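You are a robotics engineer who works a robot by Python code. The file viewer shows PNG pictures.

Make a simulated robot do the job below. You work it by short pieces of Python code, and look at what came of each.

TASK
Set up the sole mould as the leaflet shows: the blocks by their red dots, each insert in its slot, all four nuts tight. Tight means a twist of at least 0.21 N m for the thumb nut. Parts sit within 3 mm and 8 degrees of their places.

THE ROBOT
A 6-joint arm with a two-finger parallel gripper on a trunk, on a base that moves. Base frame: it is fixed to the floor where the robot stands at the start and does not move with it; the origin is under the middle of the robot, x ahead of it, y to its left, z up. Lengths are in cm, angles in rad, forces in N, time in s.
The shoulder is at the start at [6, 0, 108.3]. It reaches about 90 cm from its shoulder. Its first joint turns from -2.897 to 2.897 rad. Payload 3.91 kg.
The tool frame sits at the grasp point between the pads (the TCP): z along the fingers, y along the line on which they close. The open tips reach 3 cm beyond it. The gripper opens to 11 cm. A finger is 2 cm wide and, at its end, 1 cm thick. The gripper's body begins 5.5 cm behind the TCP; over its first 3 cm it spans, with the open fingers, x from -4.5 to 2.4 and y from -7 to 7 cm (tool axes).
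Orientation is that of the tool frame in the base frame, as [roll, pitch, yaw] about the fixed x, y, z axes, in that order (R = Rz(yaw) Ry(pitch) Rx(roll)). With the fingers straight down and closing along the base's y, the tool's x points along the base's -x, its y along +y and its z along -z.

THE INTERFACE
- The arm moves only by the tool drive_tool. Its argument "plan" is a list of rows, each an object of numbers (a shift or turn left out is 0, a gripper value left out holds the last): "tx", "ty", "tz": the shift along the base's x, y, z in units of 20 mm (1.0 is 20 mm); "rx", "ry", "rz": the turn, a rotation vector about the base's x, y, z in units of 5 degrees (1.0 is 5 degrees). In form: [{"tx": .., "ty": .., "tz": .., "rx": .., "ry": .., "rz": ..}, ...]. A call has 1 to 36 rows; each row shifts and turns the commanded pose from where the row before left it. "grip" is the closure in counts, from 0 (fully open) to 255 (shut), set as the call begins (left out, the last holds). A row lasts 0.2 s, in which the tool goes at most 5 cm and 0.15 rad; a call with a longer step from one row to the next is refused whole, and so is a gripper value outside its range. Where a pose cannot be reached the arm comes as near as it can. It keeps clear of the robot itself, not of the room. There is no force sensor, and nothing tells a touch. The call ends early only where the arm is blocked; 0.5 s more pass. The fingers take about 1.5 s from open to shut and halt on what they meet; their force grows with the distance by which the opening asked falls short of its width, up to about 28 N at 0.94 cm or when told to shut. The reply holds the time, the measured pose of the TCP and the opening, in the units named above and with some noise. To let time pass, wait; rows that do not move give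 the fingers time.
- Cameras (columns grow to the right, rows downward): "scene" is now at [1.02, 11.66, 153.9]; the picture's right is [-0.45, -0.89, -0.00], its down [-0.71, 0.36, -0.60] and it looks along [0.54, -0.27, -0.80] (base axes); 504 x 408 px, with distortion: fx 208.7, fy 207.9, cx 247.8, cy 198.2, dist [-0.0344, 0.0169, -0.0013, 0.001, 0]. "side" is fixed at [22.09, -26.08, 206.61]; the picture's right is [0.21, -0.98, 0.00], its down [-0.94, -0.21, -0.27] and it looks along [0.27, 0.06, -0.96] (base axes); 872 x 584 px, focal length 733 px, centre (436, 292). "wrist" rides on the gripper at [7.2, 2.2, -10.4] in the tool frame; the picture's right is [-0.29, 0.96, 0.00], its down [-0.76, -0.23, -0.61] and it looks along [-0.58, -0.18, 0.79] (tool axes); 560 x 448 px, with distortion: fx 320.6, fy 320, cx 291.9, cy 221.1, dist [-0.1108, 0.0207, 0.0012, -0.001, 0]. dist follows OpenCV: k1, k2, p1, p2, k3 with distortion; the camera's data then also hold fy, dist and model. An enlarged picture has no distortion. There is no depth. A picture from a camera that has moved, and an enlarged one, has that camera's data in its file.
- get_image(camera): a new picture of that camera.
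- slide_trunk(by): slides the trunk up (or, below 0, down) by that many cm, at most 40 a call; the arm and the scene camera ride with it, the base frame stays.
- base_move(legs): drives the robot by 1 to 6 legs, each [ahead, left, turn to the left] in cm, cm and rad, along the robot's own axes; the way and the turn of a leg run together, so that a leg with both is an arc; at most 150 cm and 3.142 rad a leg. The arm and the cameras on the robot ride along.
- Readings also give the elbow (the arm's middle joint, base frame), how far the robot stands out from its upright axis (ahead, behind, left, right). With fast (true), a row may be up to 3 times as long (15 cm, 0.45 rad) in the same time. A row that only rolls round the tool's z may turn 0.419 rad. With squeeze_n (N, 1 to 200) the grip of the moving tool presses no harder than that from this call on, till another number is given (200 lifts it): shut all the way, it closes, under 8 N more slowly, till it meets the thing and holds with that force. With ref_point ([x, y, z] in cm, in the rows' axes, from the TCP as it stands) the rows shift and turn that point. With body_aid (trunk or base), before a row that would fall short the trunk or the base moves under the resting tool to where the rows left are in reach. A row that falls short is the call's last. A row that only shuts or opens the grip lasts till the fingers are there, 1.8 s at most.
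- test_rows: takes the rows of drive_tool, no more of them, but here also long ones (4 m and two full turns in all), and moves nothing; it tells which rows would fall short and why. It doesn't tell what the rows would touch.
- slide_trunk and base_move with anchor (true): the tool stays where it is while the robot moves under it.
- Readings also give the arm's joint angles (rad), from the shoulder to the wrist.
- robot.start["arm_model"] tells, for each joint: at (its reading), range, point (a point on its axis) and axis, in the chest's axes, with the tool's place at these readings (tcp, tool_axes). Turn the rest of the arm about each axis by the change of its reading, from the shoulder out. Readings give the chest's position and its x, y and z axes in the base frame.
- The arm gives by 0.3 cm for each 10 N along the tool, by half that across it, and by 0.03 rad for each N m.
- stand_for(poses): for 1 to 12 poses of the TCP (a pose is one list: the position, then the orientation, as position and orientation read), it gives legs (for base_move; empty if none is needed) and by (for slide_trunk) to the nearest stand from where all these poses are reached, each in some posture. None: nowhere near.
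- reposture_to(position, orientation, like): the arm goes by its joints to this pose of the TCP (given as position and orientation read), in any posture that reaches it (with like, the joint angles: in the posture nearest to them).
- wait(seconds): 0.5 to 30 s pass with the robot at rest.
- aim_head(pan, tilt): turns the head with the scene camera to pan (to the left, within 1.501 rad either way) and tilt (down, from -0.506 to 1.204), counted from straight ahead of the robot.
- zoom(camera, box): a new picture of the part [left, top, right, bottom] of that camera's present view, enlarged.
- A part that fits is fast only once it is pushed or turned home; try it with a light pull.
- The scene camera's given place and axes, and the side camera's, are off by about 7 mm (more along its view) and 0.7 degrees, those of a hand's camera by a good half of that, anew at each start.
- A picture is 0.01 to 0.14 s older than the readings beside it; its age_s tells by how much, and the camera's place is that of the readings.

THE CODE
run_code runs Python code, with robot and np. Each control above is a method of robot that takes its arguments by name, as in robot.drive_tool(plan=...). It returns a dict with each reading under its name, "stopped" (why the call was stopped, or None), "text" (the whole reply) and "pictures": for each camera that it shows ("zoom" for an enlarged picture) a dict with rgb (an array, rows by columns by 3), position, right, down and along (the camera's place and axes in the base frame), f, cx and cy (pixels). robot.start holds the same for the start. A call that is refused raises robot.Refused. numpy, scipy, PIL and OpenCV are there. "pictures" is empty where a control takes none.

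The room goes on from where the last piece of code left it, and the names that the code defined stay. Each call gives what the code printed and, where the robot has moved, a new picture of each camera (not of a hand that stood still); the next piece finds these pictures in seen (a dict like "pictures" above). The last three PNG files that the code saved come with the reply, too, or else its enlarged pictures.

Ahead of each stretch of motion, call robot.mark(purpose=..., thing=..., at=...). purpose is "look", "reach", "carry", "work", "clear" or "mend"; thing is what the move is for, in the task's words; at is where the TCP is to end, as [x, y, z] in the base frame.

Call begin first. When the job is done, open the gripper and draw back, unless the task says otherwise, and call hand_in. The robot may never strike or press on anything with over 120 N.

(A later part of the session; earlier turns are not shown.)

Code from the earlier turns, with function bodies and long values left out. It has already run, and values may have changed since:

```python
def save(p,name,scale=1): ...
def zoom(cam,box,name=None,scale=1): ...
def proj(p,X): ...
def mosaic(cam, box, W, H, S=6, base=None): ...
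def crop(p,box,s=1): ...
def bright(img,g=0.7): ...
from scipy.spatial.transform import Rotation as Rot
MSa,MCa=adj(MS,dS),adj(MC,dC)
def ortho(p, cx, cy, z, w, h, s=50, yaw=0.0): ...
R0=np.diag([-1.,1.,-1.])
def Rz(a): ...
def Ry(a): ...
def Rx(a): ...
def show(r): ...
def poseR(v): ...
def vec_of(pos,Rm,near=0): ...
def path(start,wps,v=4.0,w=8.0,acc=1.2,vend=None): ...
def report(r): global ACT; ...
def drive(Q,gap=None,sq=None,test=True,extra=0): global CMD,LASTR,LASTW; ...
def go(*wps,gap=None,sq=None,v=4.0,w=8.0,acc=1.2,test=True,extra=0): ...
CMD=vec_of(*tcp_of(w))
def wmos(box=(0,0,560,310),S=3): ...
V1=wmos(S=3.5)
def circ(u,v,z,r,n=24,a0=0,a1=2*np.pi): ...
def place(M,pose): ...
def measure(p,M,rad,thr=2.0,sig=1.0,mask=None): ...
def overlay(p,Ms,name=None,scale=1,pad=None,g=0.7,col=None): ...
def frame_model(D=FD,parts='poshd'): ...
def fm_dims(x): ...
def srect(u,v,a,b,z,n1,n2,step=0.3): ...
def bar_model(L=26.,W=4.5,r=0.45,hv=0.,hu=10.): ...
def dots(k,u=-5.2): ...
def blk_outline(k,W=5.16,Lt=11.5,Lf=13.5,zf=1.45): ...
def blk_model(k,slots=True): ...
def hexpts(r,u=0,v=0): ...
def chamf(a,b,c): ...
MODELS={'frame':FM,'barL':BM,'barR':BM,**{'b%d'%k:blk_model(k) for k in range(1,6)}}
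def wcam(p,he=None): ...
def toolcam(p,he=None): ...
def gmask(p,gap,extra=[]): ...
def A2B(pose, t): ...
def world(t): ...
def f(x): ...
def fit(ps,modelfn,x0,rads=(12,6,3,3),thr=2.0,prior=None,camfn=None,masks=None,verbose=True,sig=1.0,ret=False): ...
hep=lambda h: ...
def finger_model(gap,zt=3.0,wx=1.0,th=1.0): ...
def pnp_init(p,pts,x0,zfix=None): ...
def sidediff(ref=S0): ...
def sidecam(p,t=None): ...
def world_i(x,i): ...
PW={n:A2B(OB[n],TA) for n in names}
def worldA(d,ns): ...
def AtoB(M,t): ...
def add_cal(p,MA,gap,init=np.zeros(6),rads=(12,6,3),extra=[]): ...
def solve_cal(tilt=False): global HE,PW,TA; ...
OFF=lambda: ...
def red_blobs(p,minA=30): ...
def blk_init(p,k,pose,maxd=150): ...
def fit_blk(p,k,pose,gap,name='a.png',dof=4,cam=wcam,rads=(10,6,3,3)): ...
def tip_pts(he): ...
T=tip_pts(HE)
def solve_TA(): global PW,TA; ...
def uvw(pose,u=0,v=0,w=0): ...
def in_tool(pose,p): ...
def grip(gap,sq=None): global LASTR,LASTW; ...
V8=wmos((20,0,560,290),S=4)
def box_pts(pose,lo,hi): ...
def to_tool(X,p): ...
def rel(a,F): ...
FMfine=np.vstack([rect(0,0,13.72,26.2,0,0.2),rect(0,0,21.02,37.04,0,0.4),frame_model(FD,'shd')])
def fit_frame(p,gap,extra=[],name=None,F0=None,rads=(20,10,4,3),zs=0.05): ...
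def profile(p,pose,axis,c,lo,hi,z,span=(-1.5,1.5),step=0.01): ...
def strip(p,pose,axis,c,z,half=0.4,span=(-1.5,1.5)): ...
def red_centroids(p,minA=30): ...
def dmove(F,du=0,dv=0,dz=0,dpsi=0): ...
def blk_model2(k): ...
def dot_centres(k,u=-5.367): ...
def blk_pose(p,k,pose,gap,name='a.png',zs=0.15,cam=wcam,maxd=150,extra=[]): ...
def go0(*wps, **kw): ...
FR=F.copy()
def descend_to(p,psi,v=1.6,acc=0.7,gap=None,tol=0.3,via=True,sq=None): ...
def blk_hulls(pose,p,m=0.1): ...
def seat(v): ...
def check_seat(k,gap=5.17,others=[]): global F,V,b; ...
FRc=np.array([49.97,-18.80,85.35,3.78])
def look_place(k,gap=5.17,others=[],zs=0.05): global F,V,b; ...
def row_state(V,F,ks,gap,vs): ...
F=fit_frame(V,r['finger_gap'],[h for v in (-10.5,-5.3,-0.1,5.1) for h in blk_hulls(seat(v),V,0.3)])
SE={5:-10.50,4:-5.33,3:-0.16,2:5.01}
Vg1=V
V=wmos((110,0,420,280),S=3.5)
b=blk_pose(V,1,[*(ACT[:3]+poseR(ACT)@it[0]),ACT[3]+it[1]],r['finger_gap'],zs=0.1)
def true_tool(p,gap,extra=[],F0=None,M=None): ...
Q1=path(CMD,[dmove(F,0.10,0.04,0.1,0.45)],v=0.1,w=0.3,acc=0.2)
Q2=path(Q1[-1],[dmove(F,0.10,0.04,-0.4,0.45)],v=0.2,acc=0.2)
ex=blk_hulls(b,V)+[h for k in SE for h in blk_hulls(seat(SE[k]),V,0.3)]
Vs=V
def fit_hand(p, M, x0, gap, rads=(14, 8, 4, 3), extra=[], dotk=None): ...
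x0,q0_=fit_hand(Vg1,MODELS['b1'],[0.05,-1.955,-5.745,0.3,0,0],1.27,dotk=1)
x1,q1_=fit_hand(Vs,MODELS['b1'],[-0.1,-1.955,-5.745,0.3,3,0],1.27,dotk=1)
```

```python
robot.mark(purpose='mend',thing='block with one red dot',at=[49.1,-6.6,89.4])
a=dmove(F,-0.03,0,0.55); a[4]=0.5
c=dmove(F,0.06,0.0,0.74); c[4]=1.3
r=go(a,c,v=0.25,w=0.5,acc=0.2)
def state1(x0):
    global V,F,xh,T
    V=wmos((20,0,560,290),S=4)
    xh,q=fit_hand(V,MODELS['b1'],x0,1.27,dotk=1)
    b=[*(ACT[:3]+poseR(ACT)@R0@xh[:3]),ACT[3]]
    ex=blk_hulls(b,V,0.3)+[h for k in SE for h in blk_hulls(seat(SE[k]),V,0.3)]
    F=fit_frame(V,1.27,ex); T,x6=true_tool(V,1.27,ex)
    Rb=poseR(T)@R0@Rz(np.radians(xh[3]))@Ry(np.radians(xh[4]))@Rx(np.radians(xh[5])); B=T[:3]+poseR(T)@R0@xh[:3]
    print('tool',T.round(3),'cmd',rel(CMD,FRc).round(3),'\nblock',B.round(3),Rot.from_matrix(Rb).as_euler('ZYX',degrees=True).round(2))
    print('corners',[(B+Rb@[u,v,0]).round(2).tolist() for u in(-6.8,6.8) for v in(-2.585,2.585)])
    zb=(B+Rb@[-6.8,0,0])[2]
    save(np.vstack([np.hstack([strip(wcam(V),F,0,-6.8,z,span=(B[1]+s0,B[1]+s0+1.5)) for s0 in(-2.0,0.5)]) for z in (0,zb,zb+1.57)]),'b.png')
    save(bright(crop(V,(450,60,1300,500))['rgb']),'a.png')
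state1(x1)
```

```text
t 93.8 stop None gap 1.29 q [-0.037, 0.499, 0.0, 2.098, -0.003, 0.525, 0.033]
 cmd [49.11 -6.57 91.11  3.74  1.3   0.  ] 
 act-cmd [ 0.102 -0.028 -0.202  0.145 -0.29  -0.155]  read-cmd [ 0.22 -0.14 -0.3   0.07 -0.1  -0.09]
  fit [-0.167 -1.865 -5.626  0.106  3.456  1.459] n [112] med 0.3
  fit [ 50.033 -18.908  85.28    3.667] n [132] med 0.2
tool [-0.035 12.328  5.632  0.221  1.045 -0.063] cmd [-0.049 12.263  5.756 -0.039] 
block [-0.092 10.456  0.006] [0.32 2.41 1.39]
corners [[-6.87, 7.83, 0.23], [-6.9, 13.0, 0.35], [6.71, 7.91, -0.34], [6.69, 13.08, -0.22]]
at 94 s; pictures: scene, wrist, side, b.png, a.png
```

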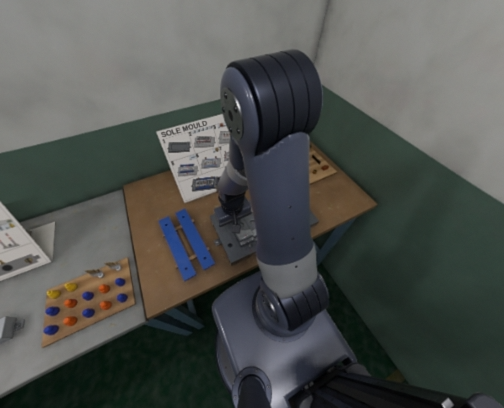

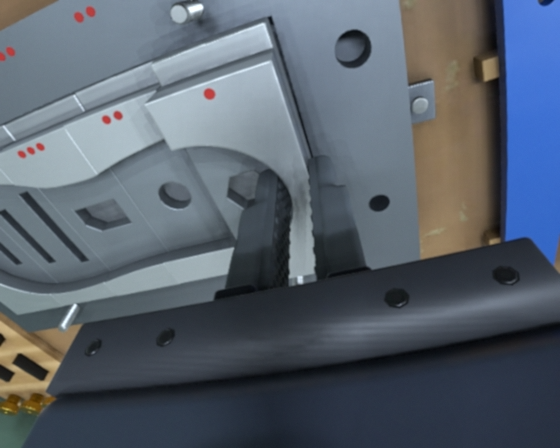

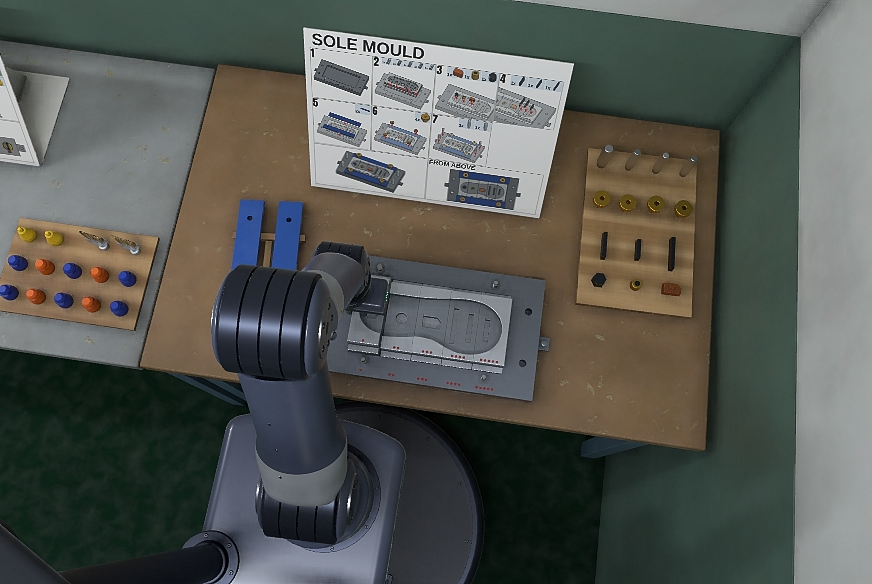

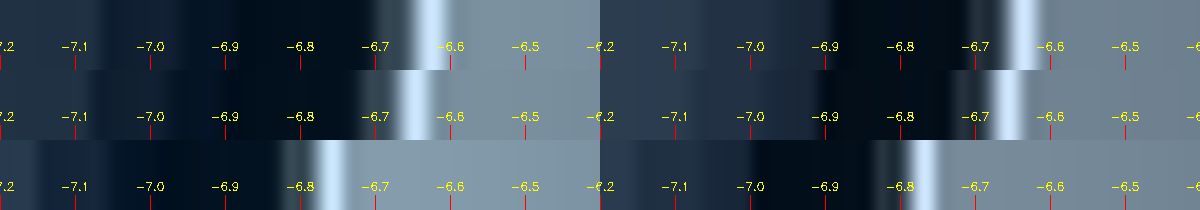

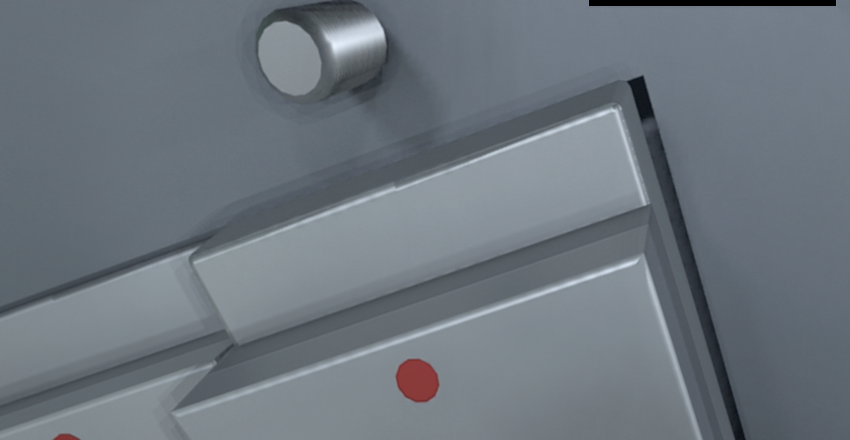

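```python
a=dmove(F,0.11,-0.1,0.0,-0.1); a[4]=2.2
c=dmove(F,0.11,-0.1,-0.6,-0.1); c[4]=2.2
Q1=path(CMD,[a],v=0.06,w=0.35,acc=0.2); Q2=path(Q1[-1],[c],v=0.2,acc=0.2); print(len(Q1),len(Q2))
r=drive(np.vstack([Q1,Q2[1:]]))
state1(xh)
```

```text
4 5
t 95.6 stop None gap 1.29 q [-0.033, 0.504, 0.0, 2.114, -0.003, 0.483, 0.031]
 cmd [49.23 -6.66 90.51  3.64  2.2   0.  ] 
 act-cmd [-0.194 -0.004  0.216 -0.043  0.046 -0.076]  read-cmd [ 0.04 -0.05  0.09  0.    0.15  0.03]
  fit [ 0.036 -1.873 -5.658  0.154 -0.357  1.386] n [109] med 0.35
  fit [ 49.939 -18.872  85.449   3.725] n [123] med 0.23
tool [-0.117 12.243  5.279 -0.126  2.329 -0.108] cmd [ 0.061 12.163  5.156 -0.139] 
block [ 0.145 10.358 -0.369] [ 0.03 -2.69  1.27]
corners [[-6.64, 7.77, -0.75], [-6.65, 12.94, -0.63], [6.94, 7.78, -0.11], [6.93, 12.95, 0.01]]
at 96 s; pictures: scene, wrist, side, b.png, a.png
```

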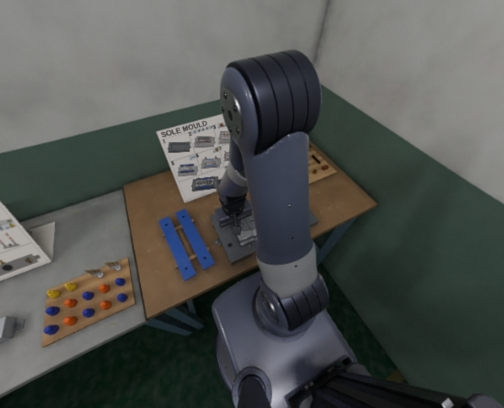

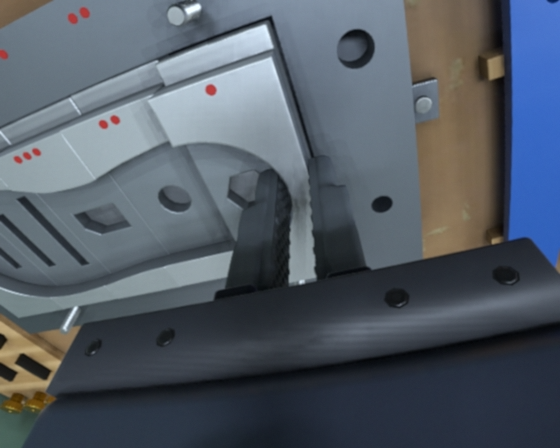

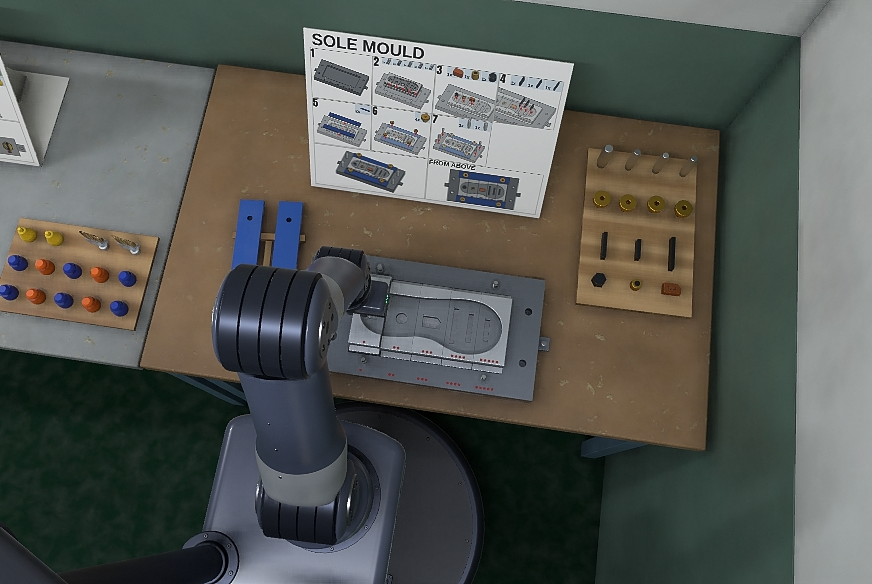

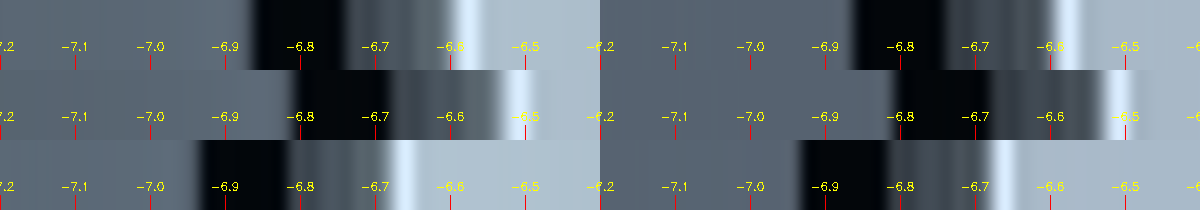

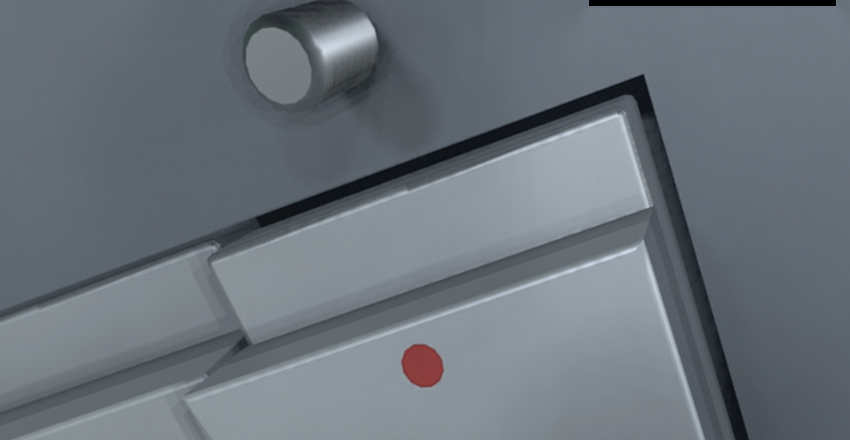

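```python
r=go(dmove(F,-0.29,0.0,0.32),v=0.15,acc=0.15)
state1(xh)
```

```text
t 96.7 stop None gap 1.25 q [-0.031, 0.497, 0.0, 2.117, 0.003, 0.487, 0.021]
 cmd [48.94 -6.68 90.83  3.64  2.2   0.  ] 
 act-cmd [ 0.189 -0.012 -0.139  0.149 -0.012  0.133]  read-cmd [ 0.21 -0.04 -0.21  0.12  0.15  0.21]
  fit [ 0.04  -1.869 -5.656  0.165 -0.426  1.441] n [108] med 0.3
  fit [ 50.04  -18.848  85.336   3.725] n [124] med 0.28
tool [-0.135 12.197  5.362  0.069  2.345  0.044] cmd [-0.229 12.163  5.476 -0.139] 
block [ 0.138 10.332 -0.289] [ 0.23 -2.77  1.48]
corners [[-6.64, 7.72, -0.68], [-6.67, 12.89, -0.55], [6.94, 7.78, -0.03], [6.92, 12.94, 0.11]]
at 97 s; pictures: scene, wrist, side, b.png, a.png
```

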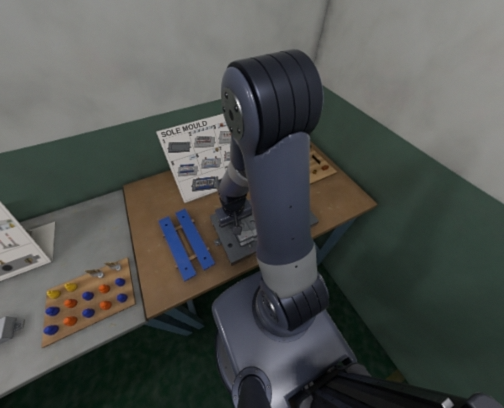

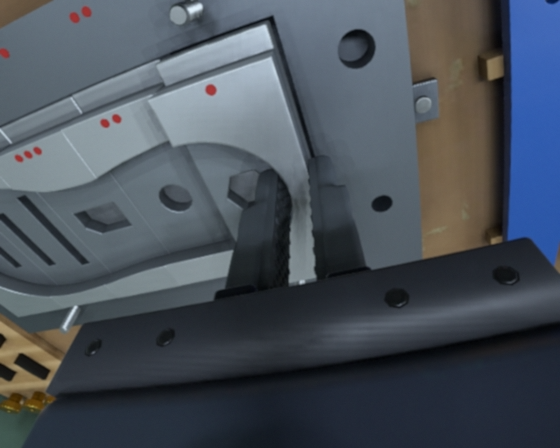

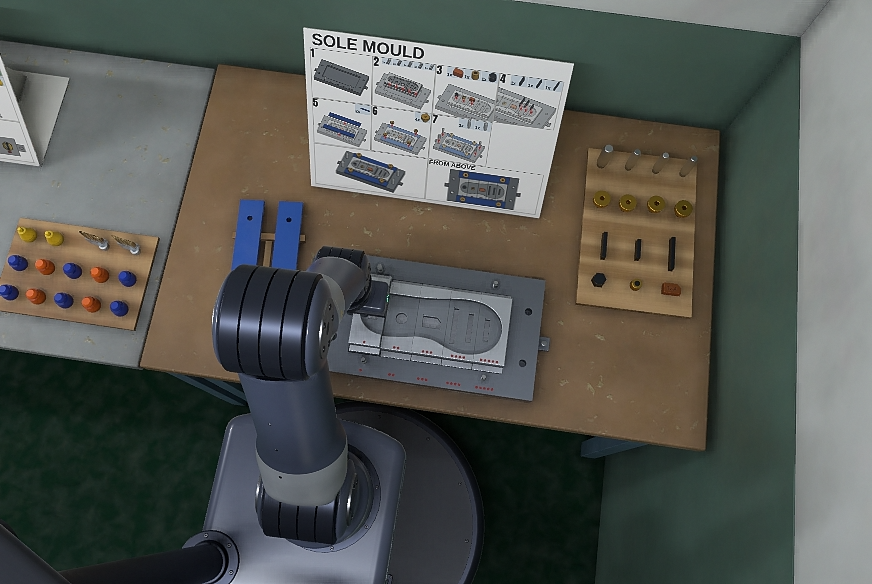

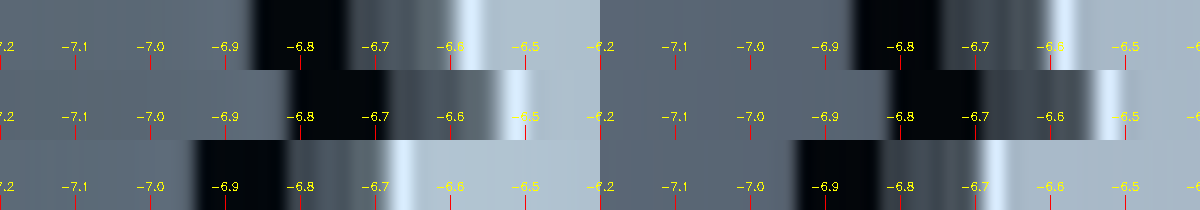

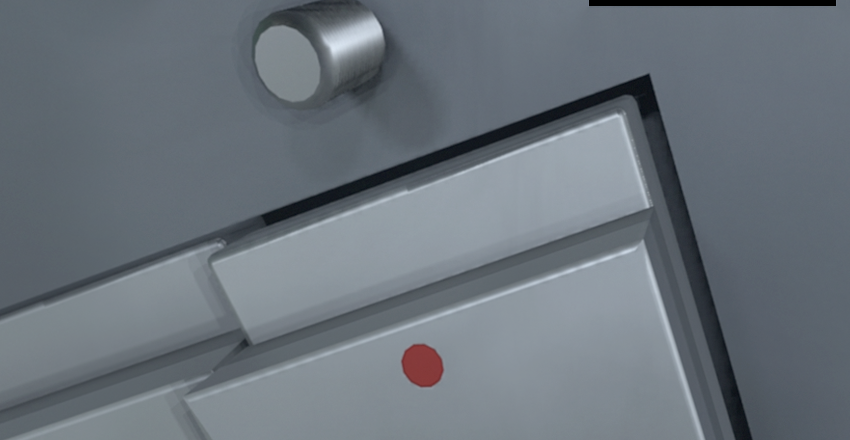

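```python
Q1=path(CMD,[dmove(F,-0.115,0.02,0.06,-0.1)],v=0.07,acc=0.2); Q2=path(Q1[-1],[dmove(F,-0.115,0.02,-0.45,-0.1)],v=0.2,acc=0.2)
r=drive(np.vstack([Q1,Q2[1:]]))
state1(xh)
```

```text
t 98.2 stop None gap 1.25 q [-0.033, 0.508, 0.0, 2.122, 0.003, 0.468, 0.023]
 cmd [48.82 -6.67 90.38  3.54  2.2   0.  ] 
 act-cmd [ 0.18   0.132 -0.187  0.294  0.066  0.079]  read-cmd [ 0.25 -0.05 -0.18  0.27  0.26  0.09]
  fit [ 0.041 -1.869 -5.655  0.189 -0.432  1.445] n [109] med 0.32
  fit [ 50.072 -18.774  85.216   3.807] n [117] med 0.44
tool [-0.281 12.279  5.002  0.026  2.561  0.062] cmd [-0.344 12.183  5.026 -0.239] 
block [ 0.014 10.416 -0.648] [ 0.21 -2.99  1.5 ]
corners [[-6.76, 7.81, -1.07], [-6.79, 12.97, -0.94], [6.82, 7.86, -0.36], [6.79, 13.03, -0.23]]
at 98 s; pictures: scene, wrist, side, b.png, a.png
```

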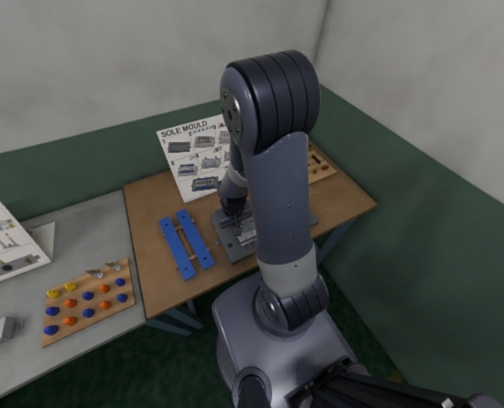

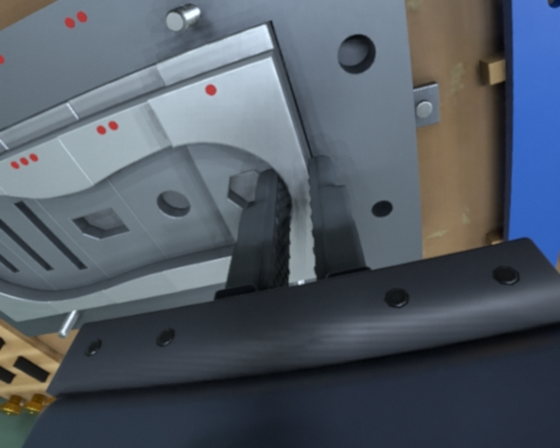

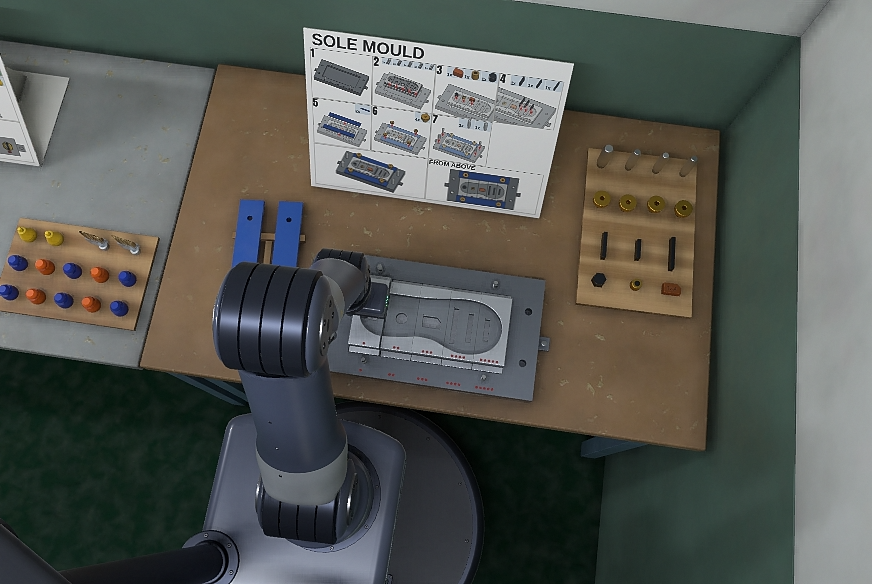

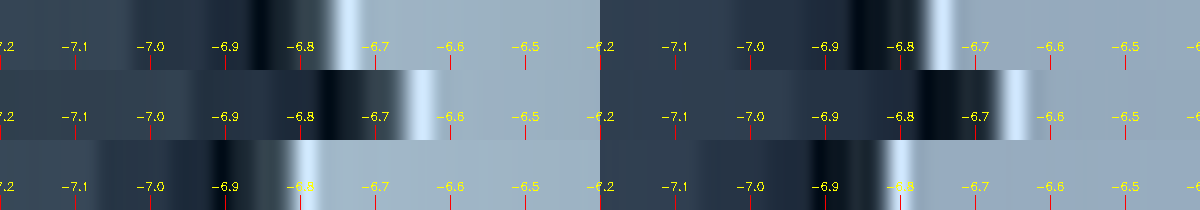

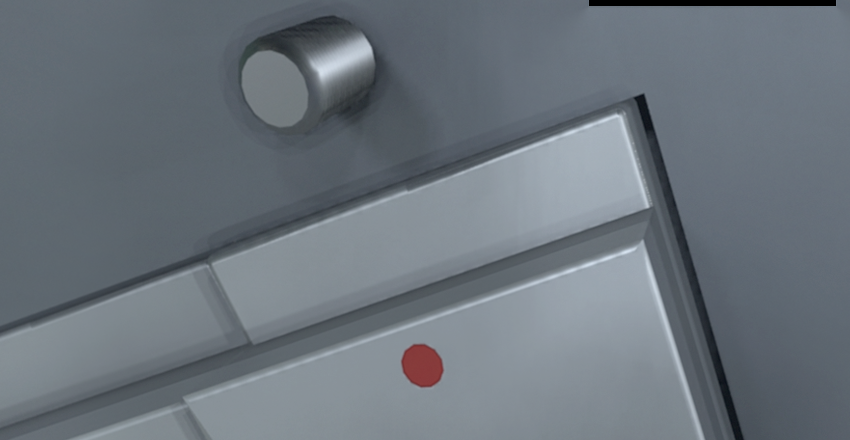

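```python
robot.mark(purpose='carry',thing='block with one red dot',at=[49.1,-6.7,89.4])
c=dmove(F,0.245,-0.05,-0.97,-0.1); c[4]=-0.4
r=go(c,v=0.2,w=0.5,acc=0.15)
state1(xh)
```

```text
t 99.8 stop None gap 1.25 q [-0.033, 0.557, 0.0, 2.086, -0.005, 0.506, 0.033]
 cmd [49.07 -6.7  89.41  3.44 -0.4   0.  ] 
 act-cmd [ 0.141 -0.001  0.044  0.219 -0.066 -0.211]  read-cmd [ 0.21 -0.09 -0.1   0.32 -0.   -0.21]
  fit [ 0.037 -1.984 -5.708  0.215 -0.258 -0.204] n [113] med 0.37
  fit [ 50.027 -18.879  85.417   3.72 ] n [108] med 0.47
tool [-0.057 12.191  4.078 -0.065 -0.061 -0.172] cmd [-0.099 12.134  4.056 -0.339] 
block [-0.029 10.189 -1.624] [ 0.15 -0.2  -0.38]
corners [[-6.82, 7.59, -1.63], [-6.84, 12.76, -1.66], [6.78, 7.62, -1.58], [6.76, 12.79, -1.62]]
at 100 s; pictures: scene, wrist, side, b.png, a.png
```

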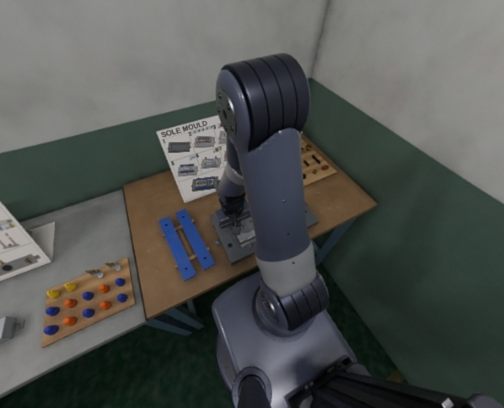

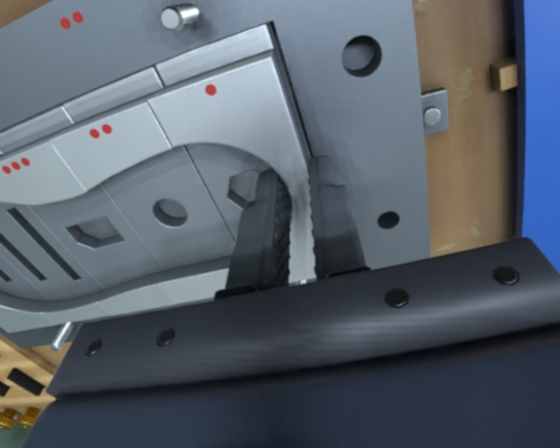

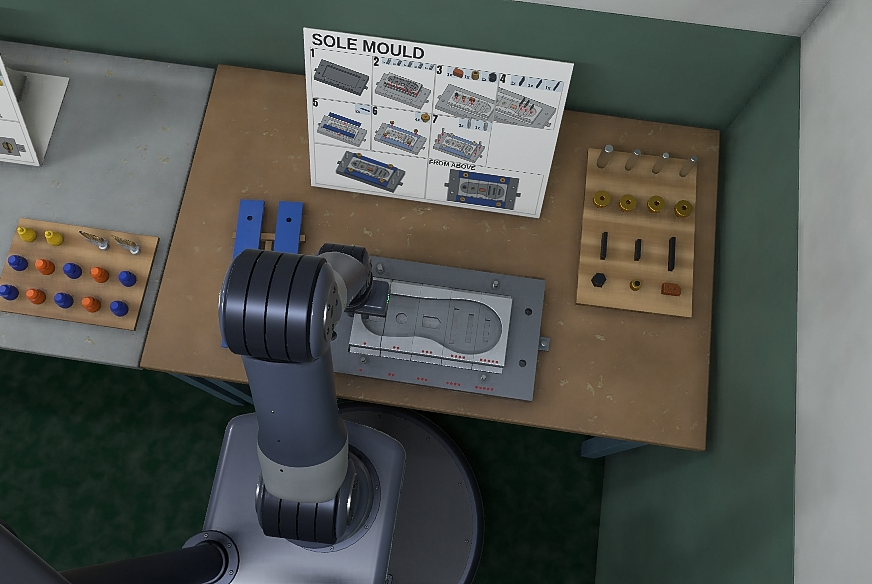

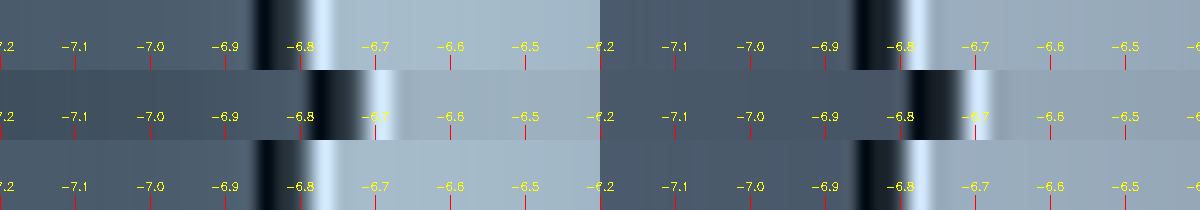

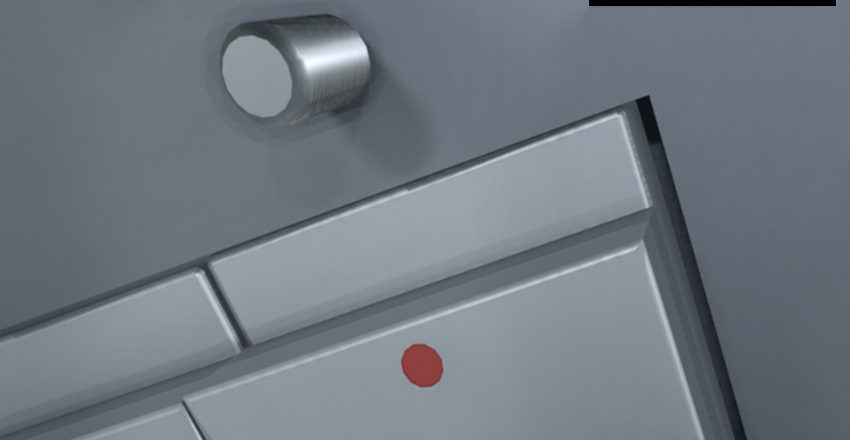

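```python
robot.mark(purpose='clear',thing='block with one red dot',at=[49.1,-6.7,94.5])
r=grip(1.9)
c=CMD.copy(); c[2]=94.8; c[4]=0; c[3]=3.6
r=go((CMD[0],CMD[1],91.5),c,v=2.5,acc=0.9)
MF=mosaic('side',[330,265,530,390],872,584); sc=sidecam(MF)
save(bright(ortho(sc,*PW['frame'][:2],PW['frame'][2]+1.0,30,18,48,np.radians(PW['frame'][3]))),'a.png')
```

```text
t 100.4 stop None gap 1.94 q [-0.033, 0.557, 0.0, 2.089, -0.005, 0.501, 0.033]
 cmd [49.07 -6.7  89.41  3.44 -0.4   0.  ] 
 act-cmd [-0.002  0.007 -0.086  0.177  0.036 -0.142]  read-cmd [ 0.13 -0.14 -0.19  0.32 -0.   -0.21]
t 101.7 stop None gap 1.94 q [-0.033, 0.391, 0.0, 2.066, -0.005, 0.689, 0.033]
 cmd [49.07 -6.7  94.8   3.6   0.    0.  ] 
 act-cmd [-0.091  0.022 -0.008  0.118 -0.38  -0.238]  read-cmd [ 0.18 -0.08  0.01  0.1  -0.29 -0.26]
at 102 s; pictures: scene, wrist, side, a.png
```

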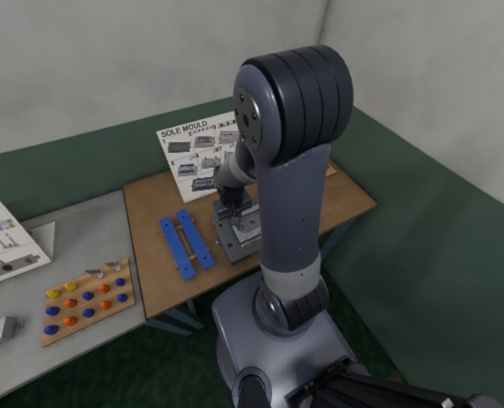

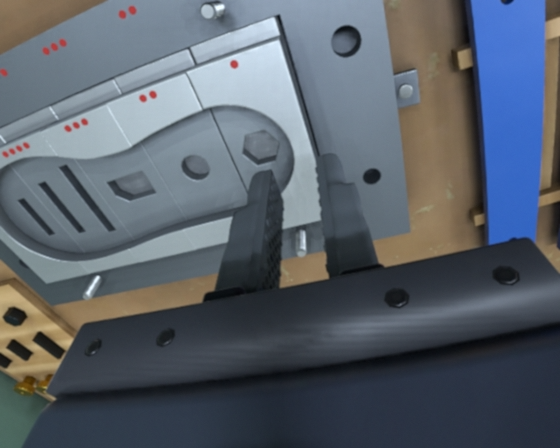

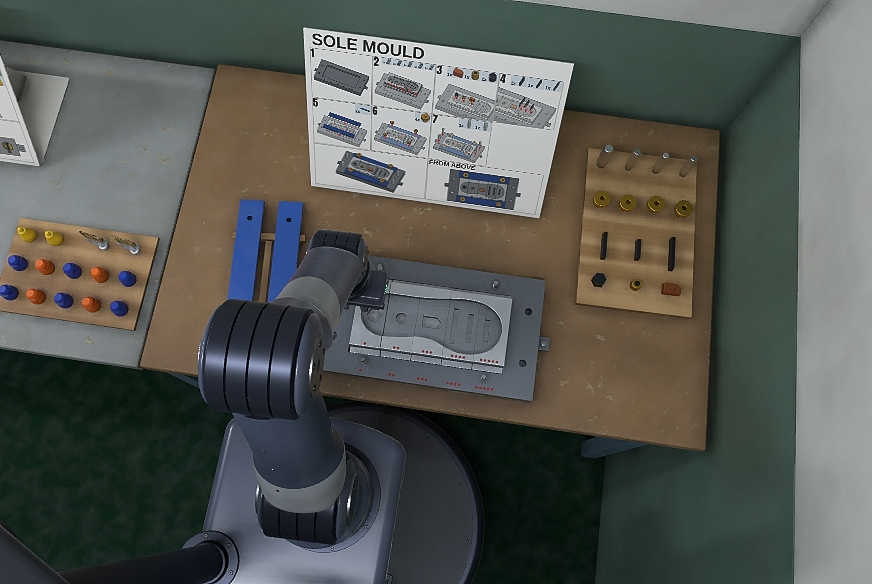

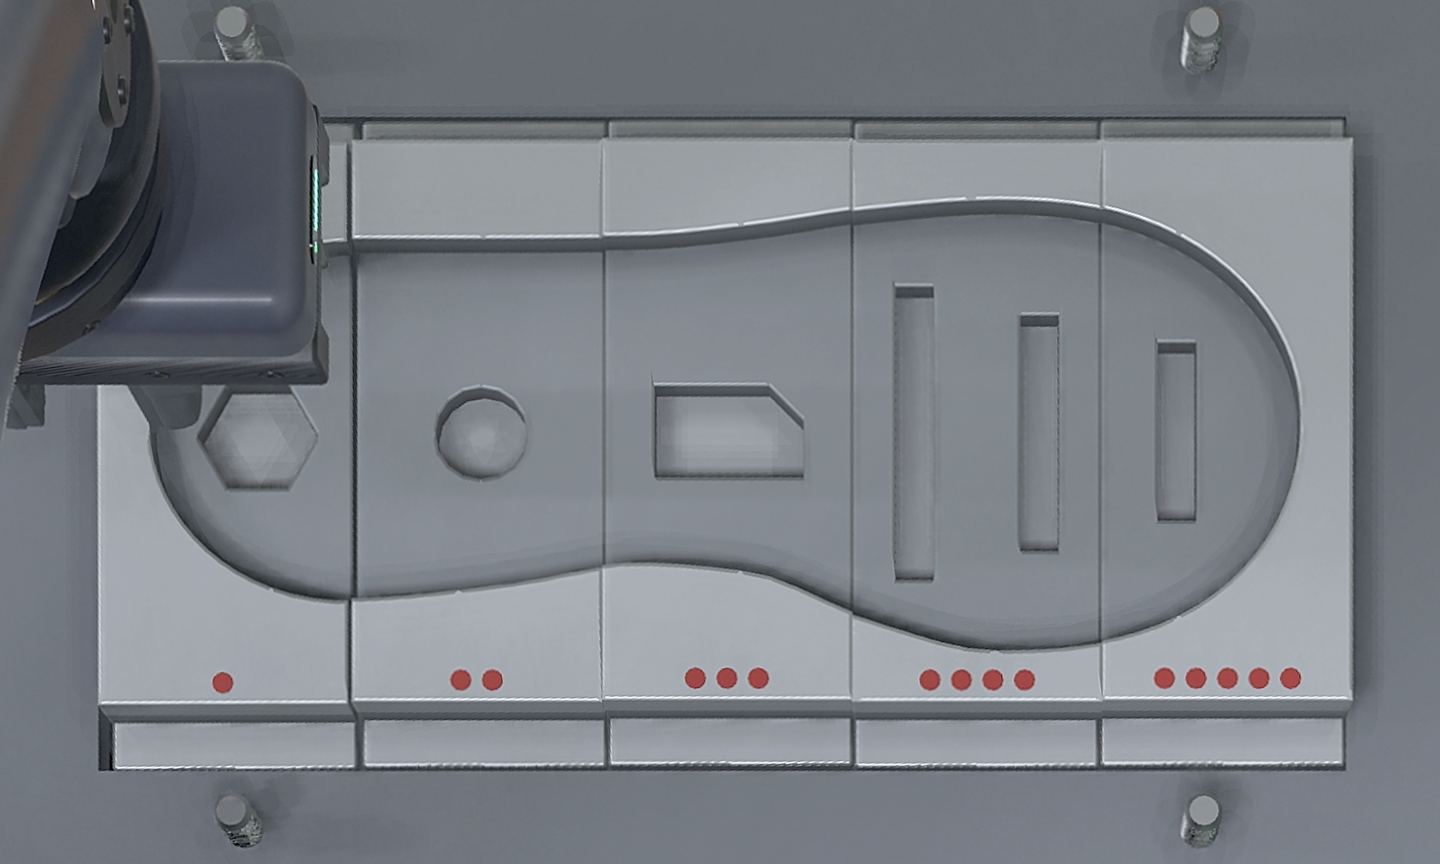

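```python
Vm=wmos((0,0,480,300),S=5)
ex=[h for v in (-10.5,-5.33,-0.16,5.01,10.25) for h in blk_hulls(seat(v),Vm,0.3)]
Tm,x6=true_tool(Vm,1.94,ex,F0=fit_frame(Vm,1.94,ex)); print('tool in frame',Tm.round(3),'cmd',rel(CMD,FRc).round(3))
def framecam(p,T):
    # wrist camera placed in the frame's own axes from the true tool pose T
    tc=toolcam(p); q=dict(tc); Rm=poseR(T); q['position']=T[:3]+Rm@tc['position']
    for k in('right','down','along'): q[k]=Rm@tc[k]
    return q
def localcam(p,pose):
    q=dict(p); Rm=Rz(-np.radians(pose[3])); q['position']=Rm@(p['position']-np.array(pose[:3]))
    for k in('right','down','along'): q[k]=Rm@p[k]
    return q
Fs=fit(sc,lambda x:place(FMfine,[x[0],x[1],PW['frame'][2],x[2]]),[PW['frame'][0],PW['frame'][1],PW['frame'][3]],rads=(8,4,3)); Fs=np.array([Fs[0],Fs[1],PW['frame'][2],Fs[2]])
cS=localcam(sc,Fs); cW=framecam(Vm,Tm)
def sp(pts0,pts,z,step=0.12,trim=0.12):
    # polygon samples with counts fixed by pts0
    L=[]
    for i in range(len(pts0)):
        n=max(2,int((np.linalg.norm(np.subtract(pts0[i],pts0[(i+1)%len(pts0)]))-2*trim)/step))
        a=np.array([*pts[i],z]); b=np.array([*pts[(i+1)%len(pts)],z]); l=np.linalg.norm(b-a); t=(b-a)/l
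        L.append(np.hstack([a+np.outer(np.linspace(trim,l-trim,n),t),np.tile(t,(n,1))]))
    return np.vstack(L)
def rpts(a,b): return [(-a/2,-b/2),(a/2,-b/2),(a/2,b/2),(-a/2,b/2)]
def shape(kind,d,z=0):
    if kind=='hex': return sp(hexpts(1.25),hexpts(d[0]/np.sqrt(3)),z)
    if kind=='bush': return circ(0,0,z,d[0]/2,40)
    if kind=='plate': return sp(chamf(2,3.1,0.7),chamf(d[0],d[1],d[2]),z)
    return sp(rpts({'L':6,'M':4.8,'S':3.6}[kind],0.8),rpts(d[0],d[1]),z)
SL0={'hex':([-0.1,9.62],[2.18]),'bush':([0,4.98],[1.94]),'plate':([0.03,-0.18],[2.0,3.15,0.7]),'L':([0,-4.04],[6.18,0.88]),'M':([0,-6.63],[4.98,0.88]),'S':([0.02,-9.5],[3.77,0.88])}
for k,(c,d) in SL0.items():
    print(k)
    for cam,mk in ((cS,None),(cW,[gmask(Vm,1.94)])):
        fit(cam,lambda x:place(shape(k,x[3:]),[x[0],x[1],0.98,x[2]]),[*c,0,*d],rads=(8,4,3),masks=mk,prior=lambda x:[x[2]/1.0])
save(bright(ortho(cW,0,0,0.98,27,9,52)),'a.png')
print('tray')
IN0={'hex':((64.85,-47.2,84.25),[2.05]),'bush':((65.18,-53.84,84.2),[1.8]),'plate':((65.4,-59.9,84.25),[1.8,3.0,0.7]),'L':((72.0,-59.0,84.25),[6.0,0.7]),'M':((71.5,-47.1,84.25),[4.8,0.7]),'S':((71.8,-53.1,84.25),[3.6,0.7])}
save(bright(ortho(MSa,68.5,-53.5,84.25,20,14,70,np.radians(4.6))),'b.png')
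save(bright(ortho(MCa,68.5,-53.5,84.25,20,14,70,np.radians(4.6)),0.5),'c.png')
```

```text
fit [ 49.869 -18.818  85.507   3.763] n [238] med 0.39
tool in frame [-0.131 12.198  9.291 -0.048 -0.125 -0.402] cmd [-0.099 12.134  9.45  -0.18 ]
  fit [ 49.949 -18.913   3.526] n [720] med 0.43
hex
  fit [-0.104  9.645 -0.047  2.241] n [48] med 0.3
  fit [-0.089  9.668  0.087  2.165] n [34] med 0.11
bush
  fit [-0.032  4.997  0.     1.915] n [40] med 0.29
  fit [-0.031  5.033 -0.     1.872] n [34] med 0.32
plate
  fit [ 0.    -0.155  0.08   1.963  3.114  0.714] n [69] med 0.09
  fit [ 0.043 -0.112 -0.058  1.823  3.076  0.623] n [59] med 0.09
L
  fit [-0.022 -4.015 -0.137  6.136  0.857] n [104] med 0.21
  fit [-0.032 -3.956 -0.043  6.073  0.762] n [104] med 0.09
M
  fit [-0.018 -6.598 -0.178  4.933  0.82 ] n [84] med 0.09
  fit [-0.03  -6.551 -0.019  4.874  0.766] n [84] med 0.07
S
  fit [ 0.018 -9.485 -0.148  3.725  0.872] n [64] med 0.09
  fit [ 0.003 -9.404 -0.026  3.676  0.766] n [64] med 0.05
tray
at 102 s; pictures: a.png, b.png, c.png
```

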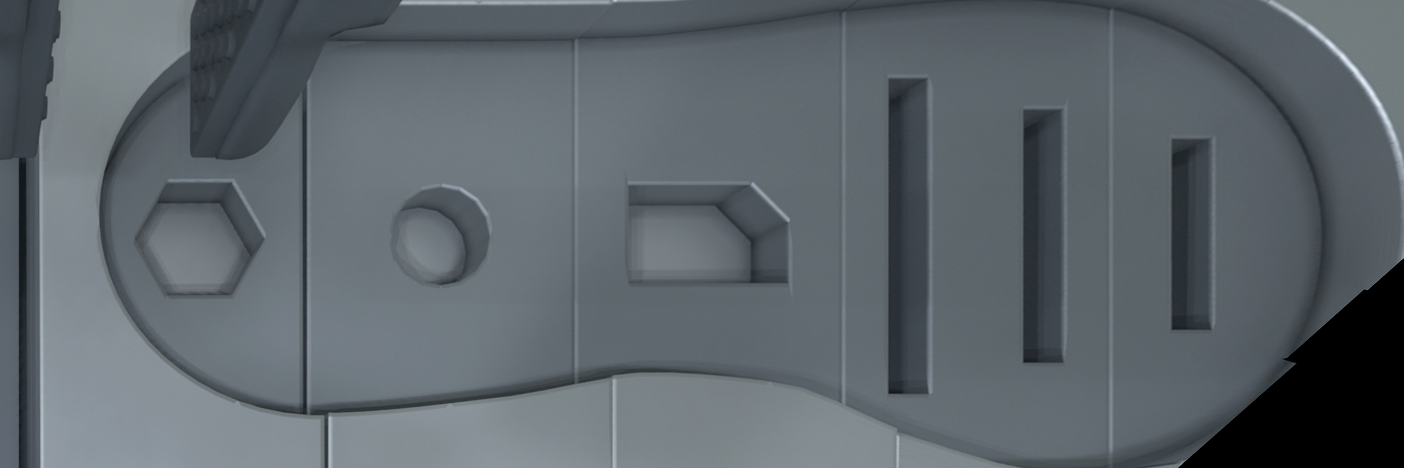

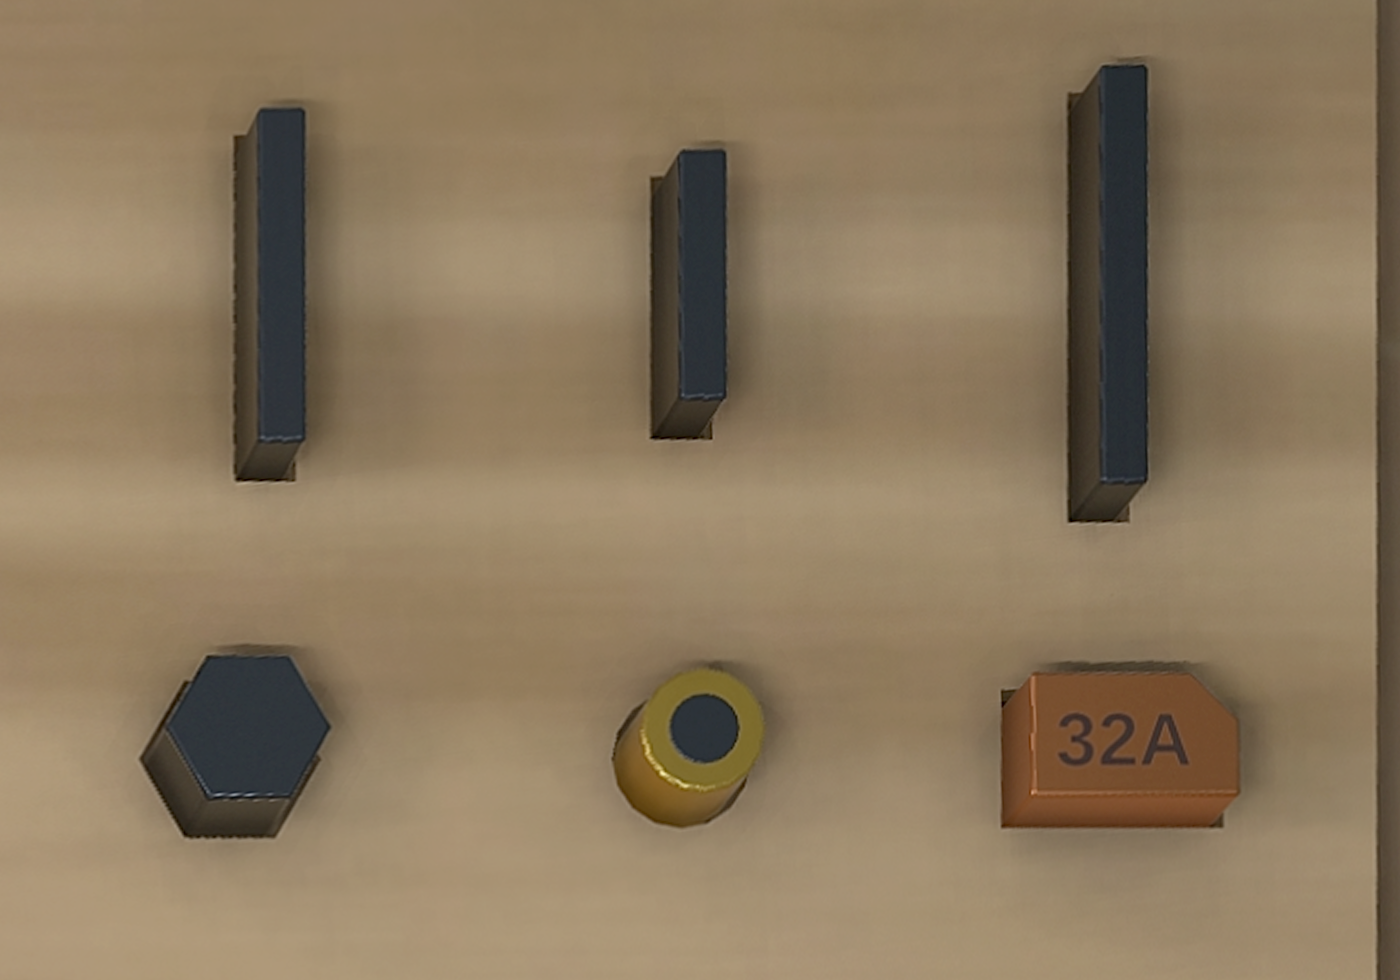

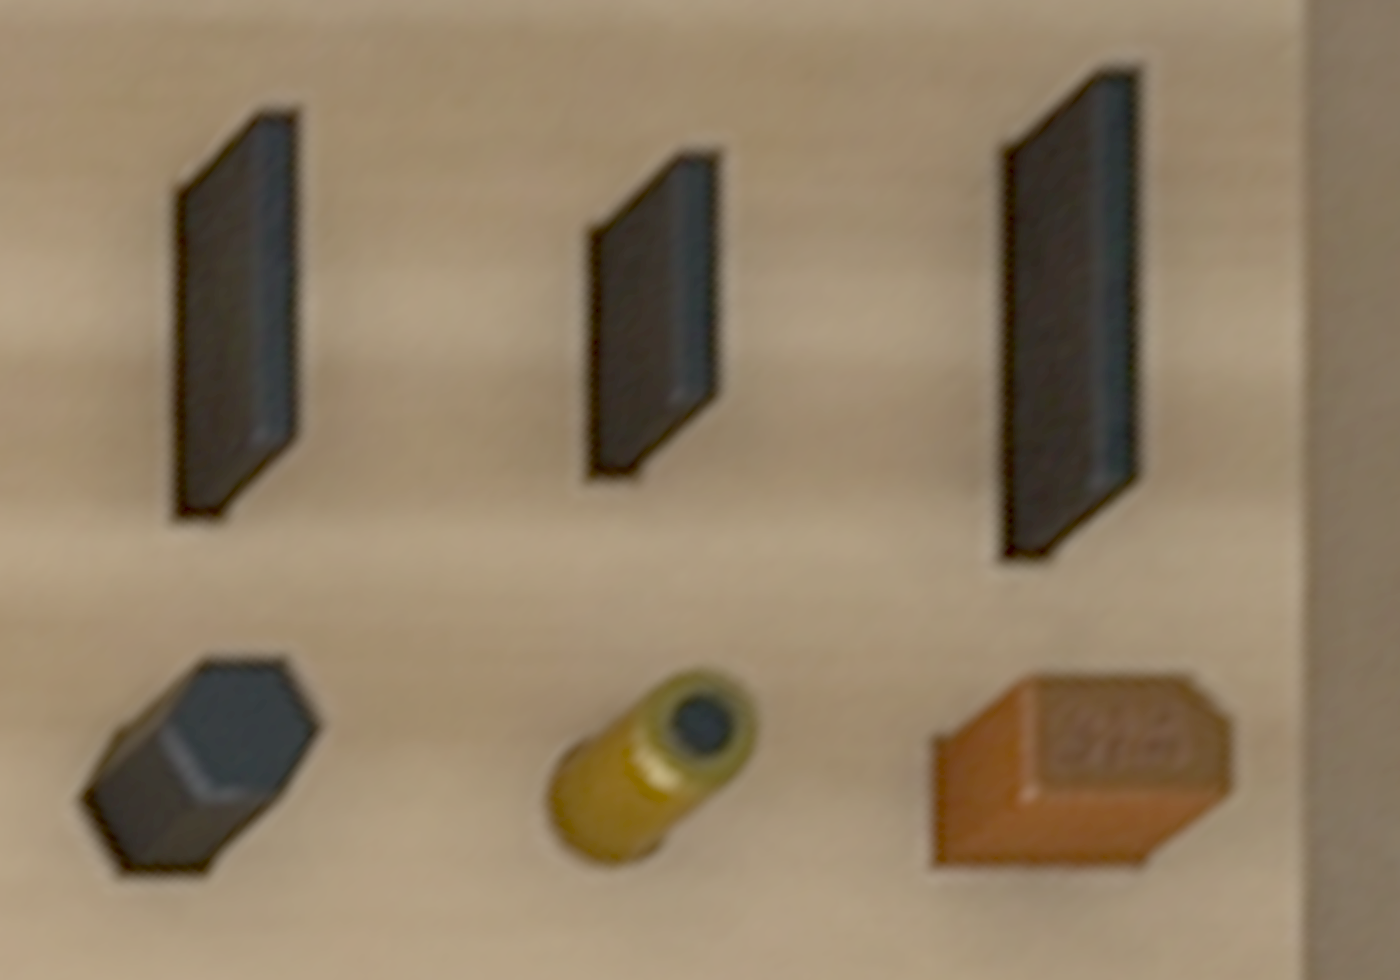

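```python
INS={}
for k,(c,d) in IN0.items():
    x=fit([MSa,MCa],lambda x:place(shape(k,x[4:]),x[:4]),[*c,4.6,*d],rads=(10,5,3),prior=lambda x:[(x[2]-84.22)/0.01,(x[3]-4.6)/1.0],verbose=False)
    INS[k]=x; print(k,x.round(3))
robot.mark(purpose='reach',thing='hexagon insert',at=[64.5,-45.9,86.6])
b0=LASTR['robot x, y, heading']
r=robot.base_move(legs=[[-1.3,-24.8,0.0]]); show(r)
b1=r['robot x, y, heading']; print(b0,b1)
CMD=CMD.copy(); CMD[:2]=np.array(b1[:2])+Rz(b1[2]-b0[2])[:2,:2]@(CMD[:2]-np.array(b0[:2])); CMD[3]+=np.degrees(b1[2]-b0[2])
LASTR=r; LASTW=report(r)
```

```text
hex [ 64.693 -47.279  84.217   4.58    2.06 ]
bush [ 65.108 -53.801  84.219   4.6     1.737]
plate [ 65.159 -60.024  84.216   4.802   2.832   2.975   0.885]
L [ 72.042 -59.059  84.215   4.627   6.      1.147]
M [ 71.945 -47.053  84.216   4.655   3.044   1.024]
S [ 71.587 -53.088  84.217   4.656   3.534   1.088]
{'stopped': None, 'time_s': 103.6, 'position': [49.33, -31.51, 94.61], 'orientation': [-3.141, 0.006, -3.08], 'finger_gap': 1.94, 'joint angles': [-0.033, 0.387, 0.0, 2.073, 0.0, 0.674, 0.028], 'robot x, y, heading': [13.42, -34.93, 0.056], 'chest position': [13.66, -34.69, 108.21], 'stands out': [40.6, 29.6, 29.6, 29.6]}
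[13.58, -10.18, 0.059] [13.42, -34.93, 0.056]
t 103.6 stop None gap 1.94 q [-0.033, 0.387, 0.0, 2.073, 0.0, 0.674, 0.028]
 cmd [ 48.92 -31.56  94.8    3.43   0.     0.  ] 
 act-cmd [ 0.282  0.033 -0.191  0.123  0.281 -0.084]  read-cmd [ 0.41  0.05 -0.19  0.1   0.34 -0.03]
at 104 s; pictures: scene, wrist, side
```

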